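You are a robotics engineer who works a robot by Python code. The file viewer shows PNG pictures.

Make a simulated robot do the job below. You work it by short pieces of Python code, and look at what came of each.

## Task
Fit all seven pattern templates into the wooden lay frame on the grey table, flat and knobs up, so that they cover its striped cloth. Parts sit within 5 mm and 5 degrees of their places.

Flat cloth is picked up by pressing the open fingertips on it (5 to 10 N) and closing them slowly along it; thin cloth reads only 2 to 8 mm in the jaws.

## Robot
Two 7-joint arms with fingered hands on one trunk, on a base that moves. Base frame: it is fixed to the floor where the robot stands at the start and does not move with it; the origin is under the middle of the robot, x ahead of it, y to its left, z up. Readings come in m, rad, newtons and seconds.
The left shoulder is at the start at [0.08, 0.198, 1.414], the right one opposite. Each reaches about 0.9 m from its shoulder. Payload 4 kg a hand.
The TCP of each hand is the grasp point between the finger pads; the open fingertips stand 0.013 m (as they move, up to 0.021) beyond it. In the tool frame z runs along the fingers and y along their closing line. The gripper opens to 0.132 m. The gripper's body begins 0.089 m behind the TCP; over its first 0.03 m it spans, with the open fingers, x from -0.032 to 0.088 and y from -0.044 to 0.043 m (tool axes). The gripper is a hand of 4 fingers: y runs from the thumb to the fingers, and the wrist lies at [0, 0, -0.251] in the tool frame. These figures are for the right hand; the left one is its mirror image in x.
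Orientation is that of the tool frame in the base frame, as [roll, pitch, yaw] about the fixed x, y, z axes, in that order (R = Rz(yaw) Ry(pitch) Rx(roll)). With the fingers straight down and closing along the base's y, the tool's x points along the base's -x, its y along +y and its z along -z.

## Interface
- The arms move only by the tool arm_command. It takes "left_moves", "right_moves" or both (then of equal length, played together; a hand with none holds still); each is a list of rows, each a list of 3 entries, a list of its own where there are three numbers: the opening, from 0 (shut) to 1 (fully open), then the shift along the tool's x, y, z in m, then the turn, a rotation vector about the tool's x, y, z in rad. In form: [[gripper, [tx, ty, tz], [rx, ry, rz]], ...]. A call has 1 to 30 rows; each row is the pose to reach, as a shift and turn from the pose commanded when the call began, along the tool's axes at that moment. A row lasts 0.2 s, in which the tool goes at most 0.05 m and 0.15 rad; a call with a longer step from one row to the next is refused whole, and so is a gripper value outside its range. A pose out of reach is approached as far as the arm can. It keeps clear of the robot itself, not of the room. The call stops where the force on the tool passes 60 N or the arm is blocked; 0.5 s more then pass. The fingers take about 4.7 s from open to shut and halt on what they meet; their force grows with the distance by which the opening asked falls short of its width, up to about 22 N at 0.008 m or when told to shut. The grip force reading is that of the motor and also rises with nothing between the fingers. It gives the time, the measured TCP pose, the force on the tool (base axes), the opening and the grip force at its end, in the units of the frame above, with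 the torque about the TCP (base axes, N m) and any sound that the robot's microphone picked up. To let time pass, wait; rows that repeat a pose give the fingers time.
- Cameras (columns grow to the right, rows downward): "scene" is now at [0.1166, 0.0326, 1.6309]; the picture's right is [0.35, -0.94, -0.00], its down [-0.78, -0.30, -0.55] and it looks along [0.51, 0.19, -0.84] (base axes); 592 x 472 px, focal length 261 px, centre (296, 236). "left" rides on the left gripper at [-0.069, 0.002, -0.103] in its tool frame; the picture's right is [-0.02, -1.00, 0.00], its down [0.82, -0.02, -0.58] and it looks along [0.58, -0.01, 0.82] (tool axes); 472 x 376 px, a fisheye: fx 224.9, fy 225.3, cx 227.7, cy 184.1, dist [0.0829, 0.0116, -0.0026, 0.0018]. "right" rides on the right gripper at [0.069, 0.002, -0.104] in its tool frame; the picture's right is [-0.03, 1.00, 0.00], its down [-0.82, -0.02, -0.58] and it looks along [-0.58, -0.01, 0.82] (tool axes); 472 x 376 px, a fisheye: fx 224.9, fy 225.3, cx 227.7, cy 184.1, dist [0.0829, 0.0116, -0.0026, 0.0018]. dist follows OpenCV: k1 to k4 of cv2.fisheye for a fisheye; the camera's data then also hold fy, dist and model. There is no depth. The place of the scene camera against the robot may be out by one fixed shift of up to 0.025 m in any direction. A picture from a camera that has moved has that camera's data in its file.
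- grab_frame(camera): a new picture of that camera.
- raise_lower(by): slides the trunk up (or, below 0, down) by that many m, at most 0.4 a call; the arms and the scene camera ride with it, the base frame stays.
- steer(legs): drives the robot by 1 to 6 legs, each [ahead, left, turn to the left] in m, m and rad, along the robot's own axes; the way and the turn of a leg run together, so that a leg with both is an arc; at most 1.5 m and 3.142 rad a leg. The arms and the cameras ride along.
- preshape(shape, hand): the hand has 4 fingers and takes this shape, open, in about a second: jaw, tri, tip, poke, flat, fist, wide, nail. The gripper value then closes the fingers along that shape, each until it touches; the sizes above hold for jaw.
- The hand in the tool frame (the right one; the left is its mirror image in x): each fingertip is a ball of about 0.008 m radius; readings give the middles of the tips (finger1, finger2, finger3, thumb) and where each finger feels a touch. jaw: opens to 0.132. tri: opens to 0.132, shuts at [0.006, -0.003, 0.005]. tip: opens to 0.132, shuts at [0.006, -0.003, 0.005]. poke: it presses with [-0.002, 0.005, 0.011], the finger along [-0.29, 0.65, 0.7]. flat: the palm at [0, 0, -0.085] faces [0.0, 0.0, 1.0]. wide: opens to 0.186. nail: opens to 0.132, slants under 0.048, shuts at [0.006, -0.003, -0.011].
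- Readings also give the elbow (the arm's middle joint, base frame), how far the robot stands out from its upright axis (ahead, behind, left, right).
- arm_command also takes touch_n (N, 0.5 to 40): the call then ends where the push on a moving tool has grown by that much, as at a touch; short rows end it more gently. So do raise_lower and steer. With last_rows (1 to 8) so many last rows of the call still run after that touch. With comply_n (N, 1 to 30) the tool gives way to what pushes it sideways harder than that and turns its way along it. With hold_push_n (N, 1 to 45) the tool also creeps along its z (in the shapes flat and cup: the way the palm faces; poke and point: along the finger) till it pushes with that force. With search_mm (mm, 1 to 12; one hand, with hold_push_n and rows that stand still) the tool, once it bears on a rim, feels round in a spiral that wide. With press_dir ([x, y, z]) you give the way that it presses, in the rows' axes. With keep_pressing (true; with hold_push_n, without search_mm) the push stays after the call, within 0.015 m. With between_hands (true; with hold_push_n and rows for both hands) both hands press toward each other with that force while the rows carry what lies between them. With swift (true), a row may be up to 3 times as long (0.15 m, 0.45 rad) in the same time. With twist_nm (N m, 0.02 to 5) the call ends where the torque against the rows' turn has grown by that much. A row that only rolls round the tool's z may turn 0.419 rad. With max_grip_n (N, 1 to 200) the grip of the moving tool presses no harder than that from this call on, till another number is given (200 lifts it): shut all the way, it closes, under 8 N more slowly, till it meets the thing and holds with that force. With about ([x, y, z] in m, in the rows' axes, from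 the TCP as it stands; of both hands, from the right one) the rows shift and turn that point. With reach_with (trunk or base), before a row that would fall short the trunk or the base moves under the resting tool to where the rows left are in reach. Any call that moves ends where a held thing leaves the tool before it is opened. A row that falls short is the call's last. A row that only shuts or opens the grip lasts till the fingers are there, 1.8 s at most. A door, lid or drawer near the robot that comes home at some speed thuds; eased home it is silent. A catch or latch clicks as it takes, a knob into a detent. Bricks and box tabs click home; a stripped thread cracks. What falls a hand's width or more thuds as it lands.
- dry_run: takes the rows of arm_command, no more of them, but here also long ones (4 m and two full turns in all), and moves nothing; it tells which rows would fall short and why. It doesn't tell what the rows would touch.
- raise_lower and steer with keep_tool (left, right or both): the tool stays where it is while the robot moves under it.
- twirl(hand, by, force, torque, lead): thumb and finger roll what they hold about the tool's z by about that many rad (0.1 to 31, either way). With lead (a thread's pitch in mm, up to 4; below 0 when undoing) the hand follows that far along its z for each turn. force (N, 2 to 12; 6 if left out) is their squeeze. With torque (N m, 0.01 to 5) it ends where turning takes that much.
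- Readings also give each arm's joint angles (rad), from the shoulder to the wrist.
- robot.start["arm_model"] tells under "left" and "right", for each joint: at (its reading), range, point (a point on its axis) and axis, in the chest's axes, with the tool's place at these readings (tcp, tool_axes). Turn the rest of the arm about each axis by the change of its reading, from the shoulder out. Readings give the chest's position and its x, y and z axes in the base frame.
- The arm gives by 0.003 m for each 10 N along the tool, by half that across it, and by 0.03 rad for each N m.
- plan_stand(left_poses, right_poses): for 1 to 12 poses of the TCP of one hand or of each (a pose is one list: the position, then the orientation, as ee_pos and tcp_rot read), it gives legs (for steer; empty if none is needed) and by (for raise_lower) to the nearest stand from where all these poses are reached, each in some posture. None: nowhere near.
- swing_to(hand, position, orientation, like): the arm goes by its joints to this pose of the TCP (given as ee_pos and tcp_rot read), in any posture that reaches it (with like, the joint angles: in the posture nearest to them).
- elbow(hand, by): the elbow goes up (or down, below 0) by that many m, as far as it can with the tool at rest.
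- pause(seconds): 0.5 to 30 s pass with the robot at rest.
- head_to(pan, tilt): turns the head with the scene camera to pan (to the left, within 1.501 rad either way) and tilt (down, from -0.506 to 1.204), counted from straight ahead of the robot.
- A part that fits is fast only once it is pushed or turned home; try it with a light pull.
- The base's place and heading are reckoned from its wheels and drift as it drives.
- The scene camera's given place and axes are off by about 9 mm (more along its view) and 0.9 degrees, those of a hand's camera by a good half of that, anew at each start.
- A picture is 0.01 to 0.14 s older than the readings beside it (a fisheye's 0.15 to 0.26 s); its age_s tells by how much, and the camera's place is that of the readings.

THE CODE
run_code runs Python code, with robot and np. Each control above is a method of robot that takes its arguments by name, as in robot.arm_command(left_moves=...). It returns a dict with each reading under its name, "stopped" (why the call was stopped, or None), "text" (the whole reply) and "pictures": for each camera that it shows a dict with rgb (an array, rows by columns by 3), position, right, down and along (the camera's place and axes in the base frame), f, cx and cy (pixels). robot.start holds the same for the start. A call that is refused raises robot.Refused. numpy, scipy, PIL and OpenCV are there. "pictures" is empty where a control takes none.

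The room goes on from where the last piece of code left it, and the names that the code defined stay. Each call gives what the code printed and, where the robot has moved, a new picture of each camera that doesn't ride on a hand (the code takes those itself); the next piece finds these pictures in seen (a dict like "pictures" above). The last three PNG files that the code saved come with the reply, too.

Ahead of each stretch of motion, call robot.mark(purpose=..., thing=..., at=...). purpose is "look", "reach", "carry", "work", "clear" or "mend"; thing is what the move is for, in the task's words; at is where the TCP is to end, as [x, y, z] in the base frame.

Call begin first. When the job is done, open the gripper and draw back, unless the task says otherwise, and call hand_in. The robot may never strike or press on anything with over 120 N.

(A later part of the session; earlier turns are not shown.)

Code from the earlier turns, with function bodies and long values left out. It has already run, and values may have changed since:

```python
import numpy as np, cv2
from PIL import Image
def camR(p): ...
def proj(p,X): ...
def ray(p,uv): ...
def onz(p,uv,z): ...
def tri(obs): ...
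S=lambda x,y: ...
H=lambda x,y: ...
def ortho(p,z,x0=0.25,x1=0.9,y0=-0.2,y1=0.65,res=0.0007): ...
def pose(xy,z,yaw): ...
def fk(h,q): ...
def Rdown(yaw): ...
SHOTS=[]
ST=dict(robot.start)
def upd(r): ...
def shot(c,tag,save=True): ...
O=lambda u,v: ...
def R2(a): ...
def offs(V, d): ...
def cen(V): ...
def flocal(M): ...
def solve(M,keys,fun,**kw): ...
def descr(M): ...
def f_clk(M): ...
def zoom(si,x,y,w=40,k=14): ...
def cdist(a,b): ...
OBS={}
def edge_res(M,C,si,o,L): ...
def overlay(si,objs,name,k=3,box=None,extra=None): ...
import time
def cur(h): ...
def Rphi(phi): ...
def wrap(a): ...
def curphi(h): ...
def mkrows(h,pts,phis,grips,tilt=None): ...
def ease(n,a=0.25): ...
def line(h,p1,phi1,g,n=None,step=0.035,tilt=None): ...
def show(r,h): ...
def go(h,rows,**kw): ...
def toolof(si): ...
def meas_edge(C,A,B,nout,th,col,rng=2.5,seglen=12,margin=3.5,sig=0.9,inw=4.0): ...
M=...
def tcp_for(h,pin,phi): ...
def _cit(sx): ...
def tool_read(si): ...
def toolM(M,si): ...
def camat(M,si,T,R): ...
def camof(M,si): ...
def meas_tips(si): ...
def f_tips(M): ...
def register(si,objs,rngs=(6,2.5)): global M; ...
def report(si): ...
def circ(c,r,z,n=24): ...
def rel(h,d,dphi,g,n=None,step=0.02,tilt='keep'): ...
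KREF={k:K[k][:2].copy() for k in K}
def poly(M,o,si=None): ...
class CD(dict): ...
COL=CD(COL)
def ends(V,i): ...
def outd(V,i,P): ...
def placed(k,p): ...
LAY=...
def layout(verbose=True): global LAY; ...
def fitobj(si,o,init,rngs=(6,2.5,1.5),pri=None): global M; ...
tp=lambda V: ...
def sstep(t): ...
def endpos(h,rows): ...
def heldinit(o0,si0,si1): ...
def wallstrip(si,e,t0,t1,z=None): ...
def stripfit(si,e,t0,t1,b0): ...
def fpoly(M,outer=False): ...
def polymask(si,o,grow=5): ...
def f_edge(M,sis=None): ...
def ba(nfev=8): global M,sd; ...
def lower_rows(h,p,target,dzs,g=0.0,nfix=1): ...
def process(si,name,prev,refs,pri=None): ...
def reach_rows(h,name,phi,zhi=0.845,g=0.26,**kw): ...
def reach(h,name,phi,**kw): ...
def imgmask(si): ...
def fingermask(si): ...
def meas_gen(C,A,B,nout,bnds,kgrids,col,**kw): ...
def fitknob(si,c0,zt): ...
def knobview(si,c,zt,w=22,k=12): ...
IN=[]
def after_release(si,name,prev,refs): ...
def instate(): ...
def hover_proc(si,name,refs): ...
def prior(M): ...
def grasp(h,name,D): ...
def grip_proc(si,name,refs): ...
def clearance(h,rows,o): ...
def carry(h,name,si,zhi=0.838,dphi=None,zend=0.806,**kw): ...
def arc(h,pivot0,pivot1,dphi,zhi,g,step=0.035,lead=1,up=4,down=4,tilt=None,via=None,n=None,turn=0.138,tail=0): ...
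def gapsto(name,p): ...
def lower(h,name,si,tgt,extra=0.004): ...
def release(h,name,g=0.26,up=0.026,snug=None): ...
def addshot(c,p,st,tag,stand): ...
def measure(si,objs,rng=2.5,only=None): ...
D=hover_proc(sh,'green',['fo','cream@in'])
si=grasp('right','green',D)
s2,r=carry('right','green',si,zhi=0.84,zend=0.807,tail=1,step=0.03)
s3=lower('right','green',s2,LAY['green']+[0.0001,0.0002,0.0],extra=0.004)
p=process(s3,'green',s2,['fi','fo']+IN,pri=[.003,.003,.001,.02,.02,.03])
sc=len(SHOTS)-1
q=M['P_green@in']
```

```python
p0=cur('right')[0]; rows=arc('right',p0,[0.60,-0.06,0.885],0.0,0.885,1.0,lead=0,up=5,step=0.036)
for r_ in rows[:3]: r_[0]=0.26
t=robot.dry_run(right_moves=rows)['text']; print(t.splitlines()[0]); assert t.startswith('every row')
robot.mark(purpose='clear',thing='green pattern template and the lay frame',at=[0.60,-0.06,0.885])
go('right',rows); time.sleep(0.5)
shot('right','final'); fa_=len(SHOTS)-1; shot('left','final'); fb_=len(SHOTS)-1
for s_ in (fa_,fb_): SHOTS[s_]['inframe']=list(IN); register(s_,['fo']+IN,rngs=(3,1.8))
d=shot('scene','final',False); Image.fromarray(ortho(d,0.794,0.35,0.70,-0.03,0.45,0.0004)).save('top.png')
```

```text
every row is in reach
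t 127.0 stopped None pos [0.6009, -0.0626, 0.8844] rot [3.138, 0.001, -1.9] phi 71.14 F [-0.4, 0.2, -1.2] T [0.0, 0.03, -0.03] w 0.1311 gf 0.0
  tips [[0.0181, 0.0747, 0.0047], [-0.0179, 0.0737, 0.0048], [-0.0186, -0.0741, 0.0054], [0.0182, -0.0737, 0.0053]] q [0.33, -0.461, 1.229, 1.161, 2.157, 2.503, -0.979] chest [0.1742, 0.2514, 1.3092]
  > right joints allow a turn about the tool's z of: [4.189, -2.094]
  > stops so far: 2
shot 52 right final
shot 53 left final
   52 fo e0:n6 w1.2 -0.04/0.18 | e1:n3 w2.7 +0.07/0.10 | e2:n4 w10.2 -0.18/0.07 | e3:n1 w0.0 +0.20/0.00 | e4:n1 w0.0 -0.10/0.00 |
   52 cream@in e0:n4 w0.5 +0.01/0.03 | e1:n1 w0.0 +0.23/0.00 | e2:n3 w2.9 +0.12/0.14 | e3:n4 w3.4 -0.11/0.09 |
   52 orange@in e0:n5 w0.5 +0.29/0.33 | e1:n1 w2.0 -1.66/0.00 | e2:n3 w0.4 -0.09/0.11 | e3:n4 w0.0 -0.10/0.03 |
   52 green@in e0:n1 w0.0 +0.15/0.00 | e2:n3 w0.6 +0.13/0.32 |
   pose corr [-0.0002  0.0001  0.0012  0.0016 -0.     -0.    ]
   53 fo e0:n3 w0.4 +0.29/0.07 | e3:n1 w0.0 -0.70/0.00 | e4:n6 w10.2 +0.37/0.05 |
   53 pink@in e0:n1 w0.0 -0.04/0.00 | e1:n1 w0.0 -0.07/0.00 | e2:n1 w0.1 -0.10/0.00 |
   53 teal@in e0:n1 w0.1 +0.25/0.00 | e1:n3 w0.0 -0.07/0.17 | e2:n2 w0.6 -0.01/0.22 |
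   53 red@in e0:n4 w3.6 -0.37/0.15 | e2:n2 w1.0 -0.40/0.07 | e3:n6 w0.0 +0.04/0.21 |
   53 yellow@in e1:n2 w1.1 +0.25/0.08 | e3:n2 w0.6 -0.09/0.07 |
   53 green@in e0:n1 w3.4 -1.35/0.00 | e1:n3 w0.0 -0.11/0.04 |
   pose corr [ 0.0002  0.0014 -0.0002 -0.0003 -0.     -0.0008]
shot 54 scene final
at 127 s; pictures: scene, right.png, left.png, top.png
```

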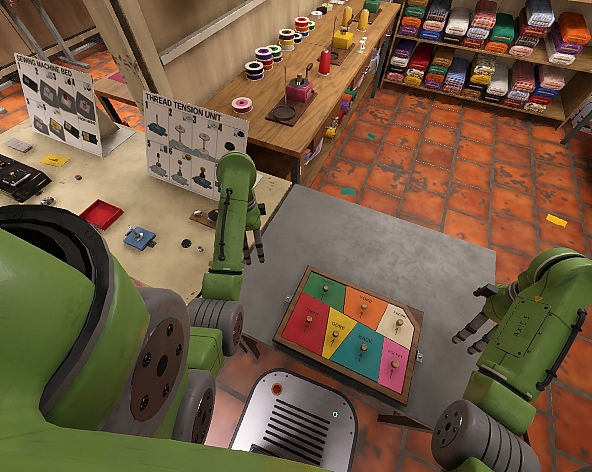

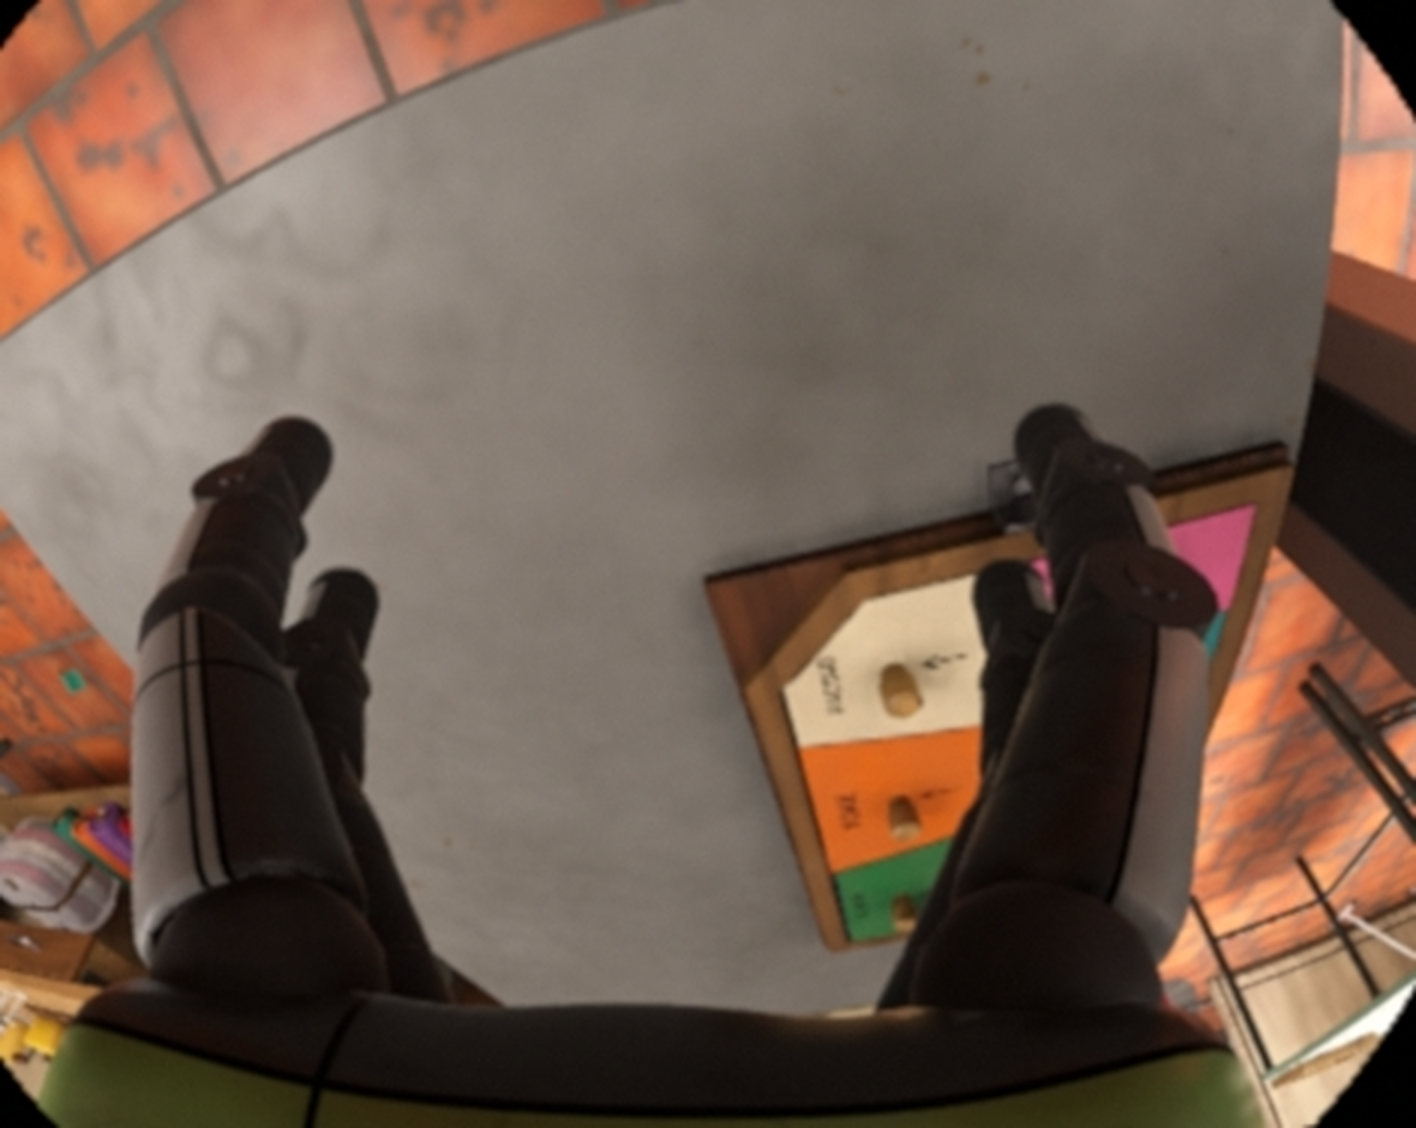

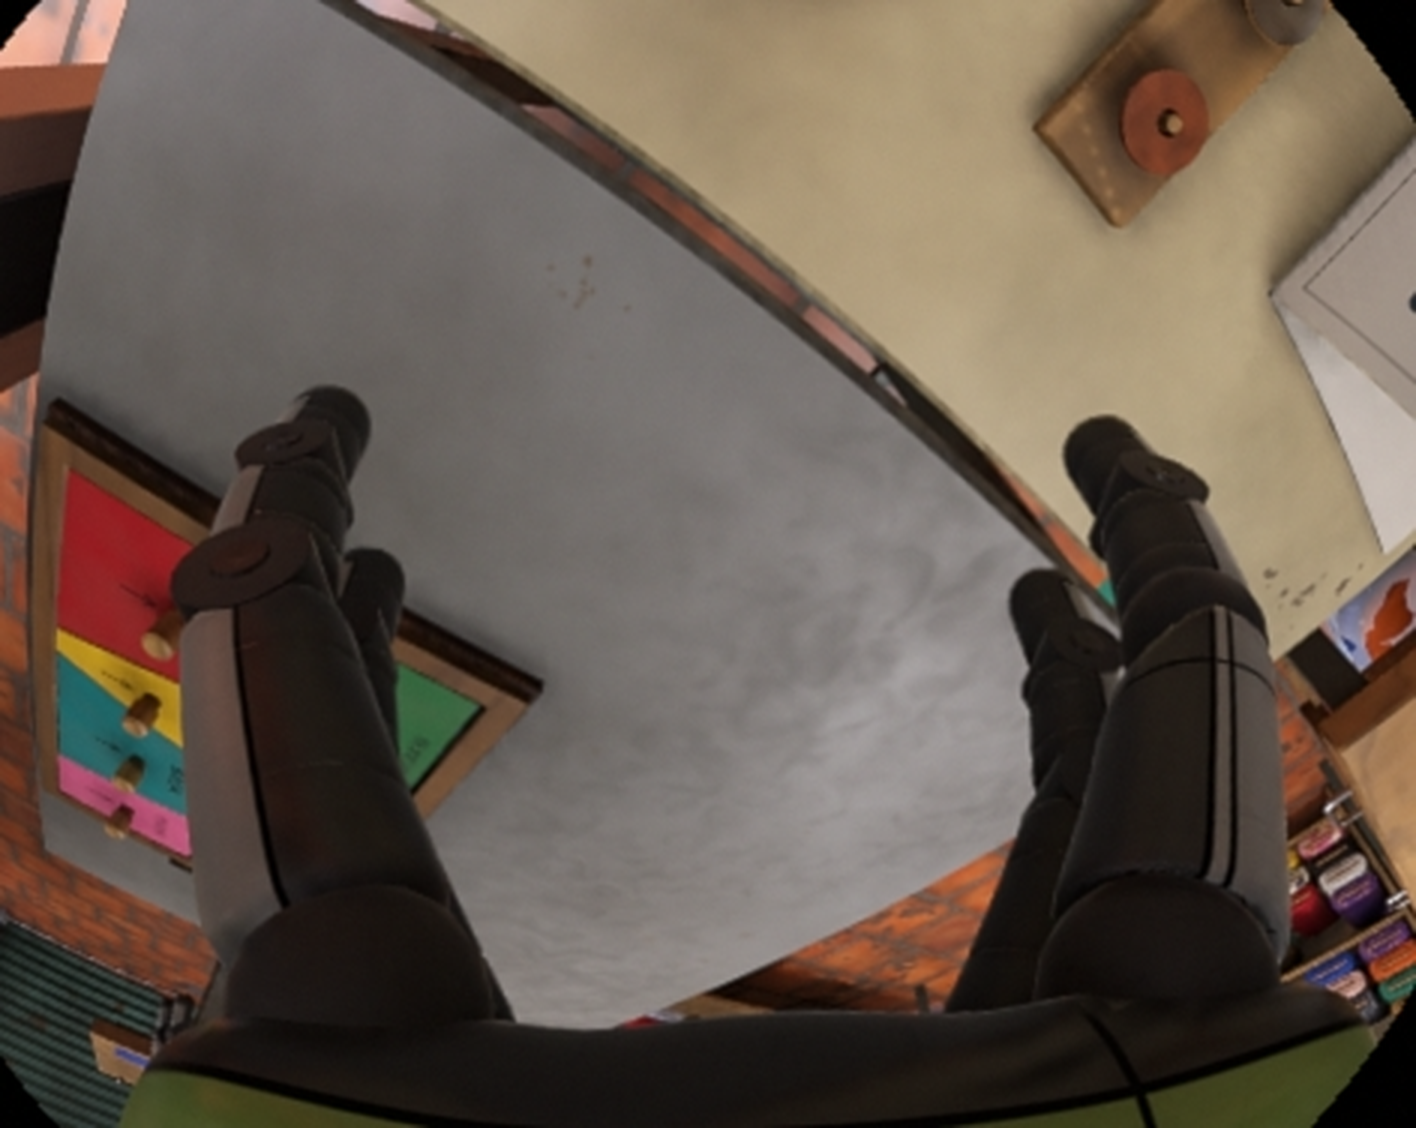

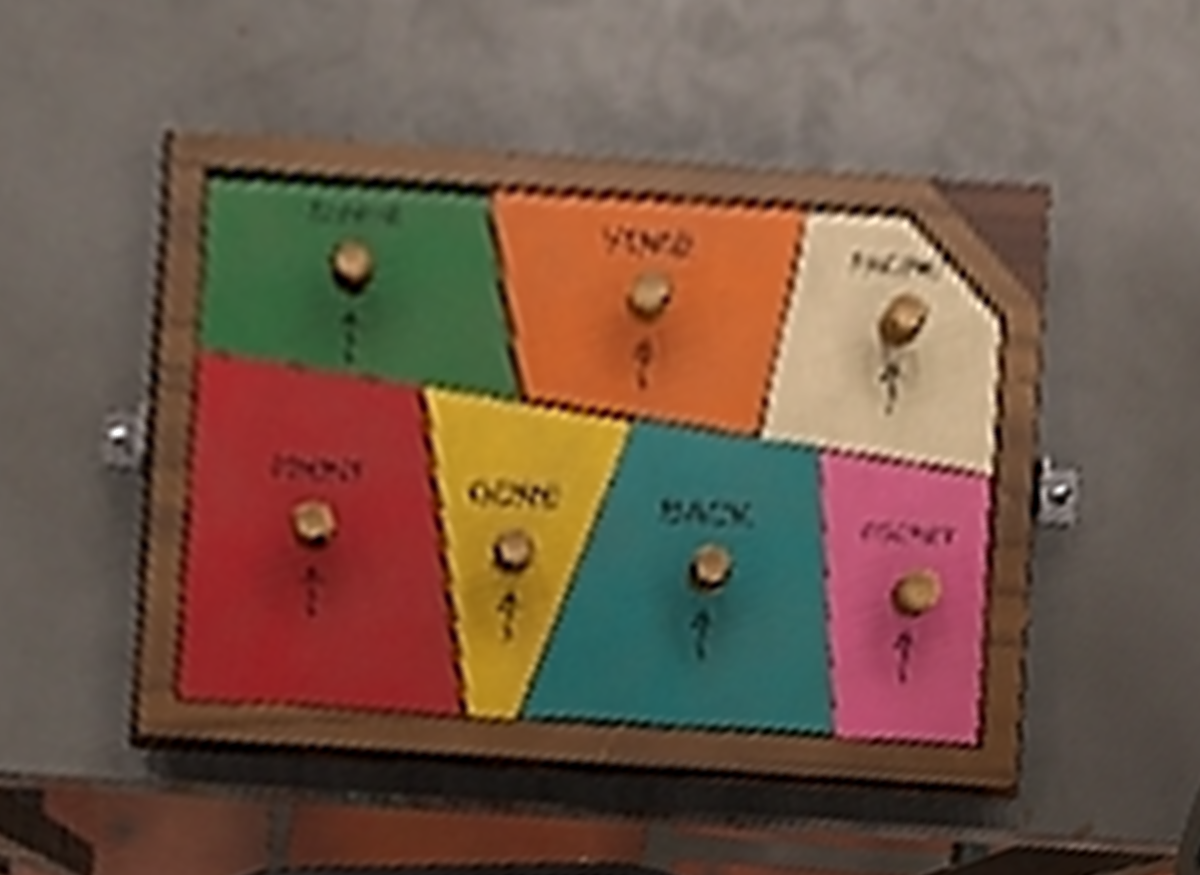

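Request:
hand_in()

```text
Handed in.
```

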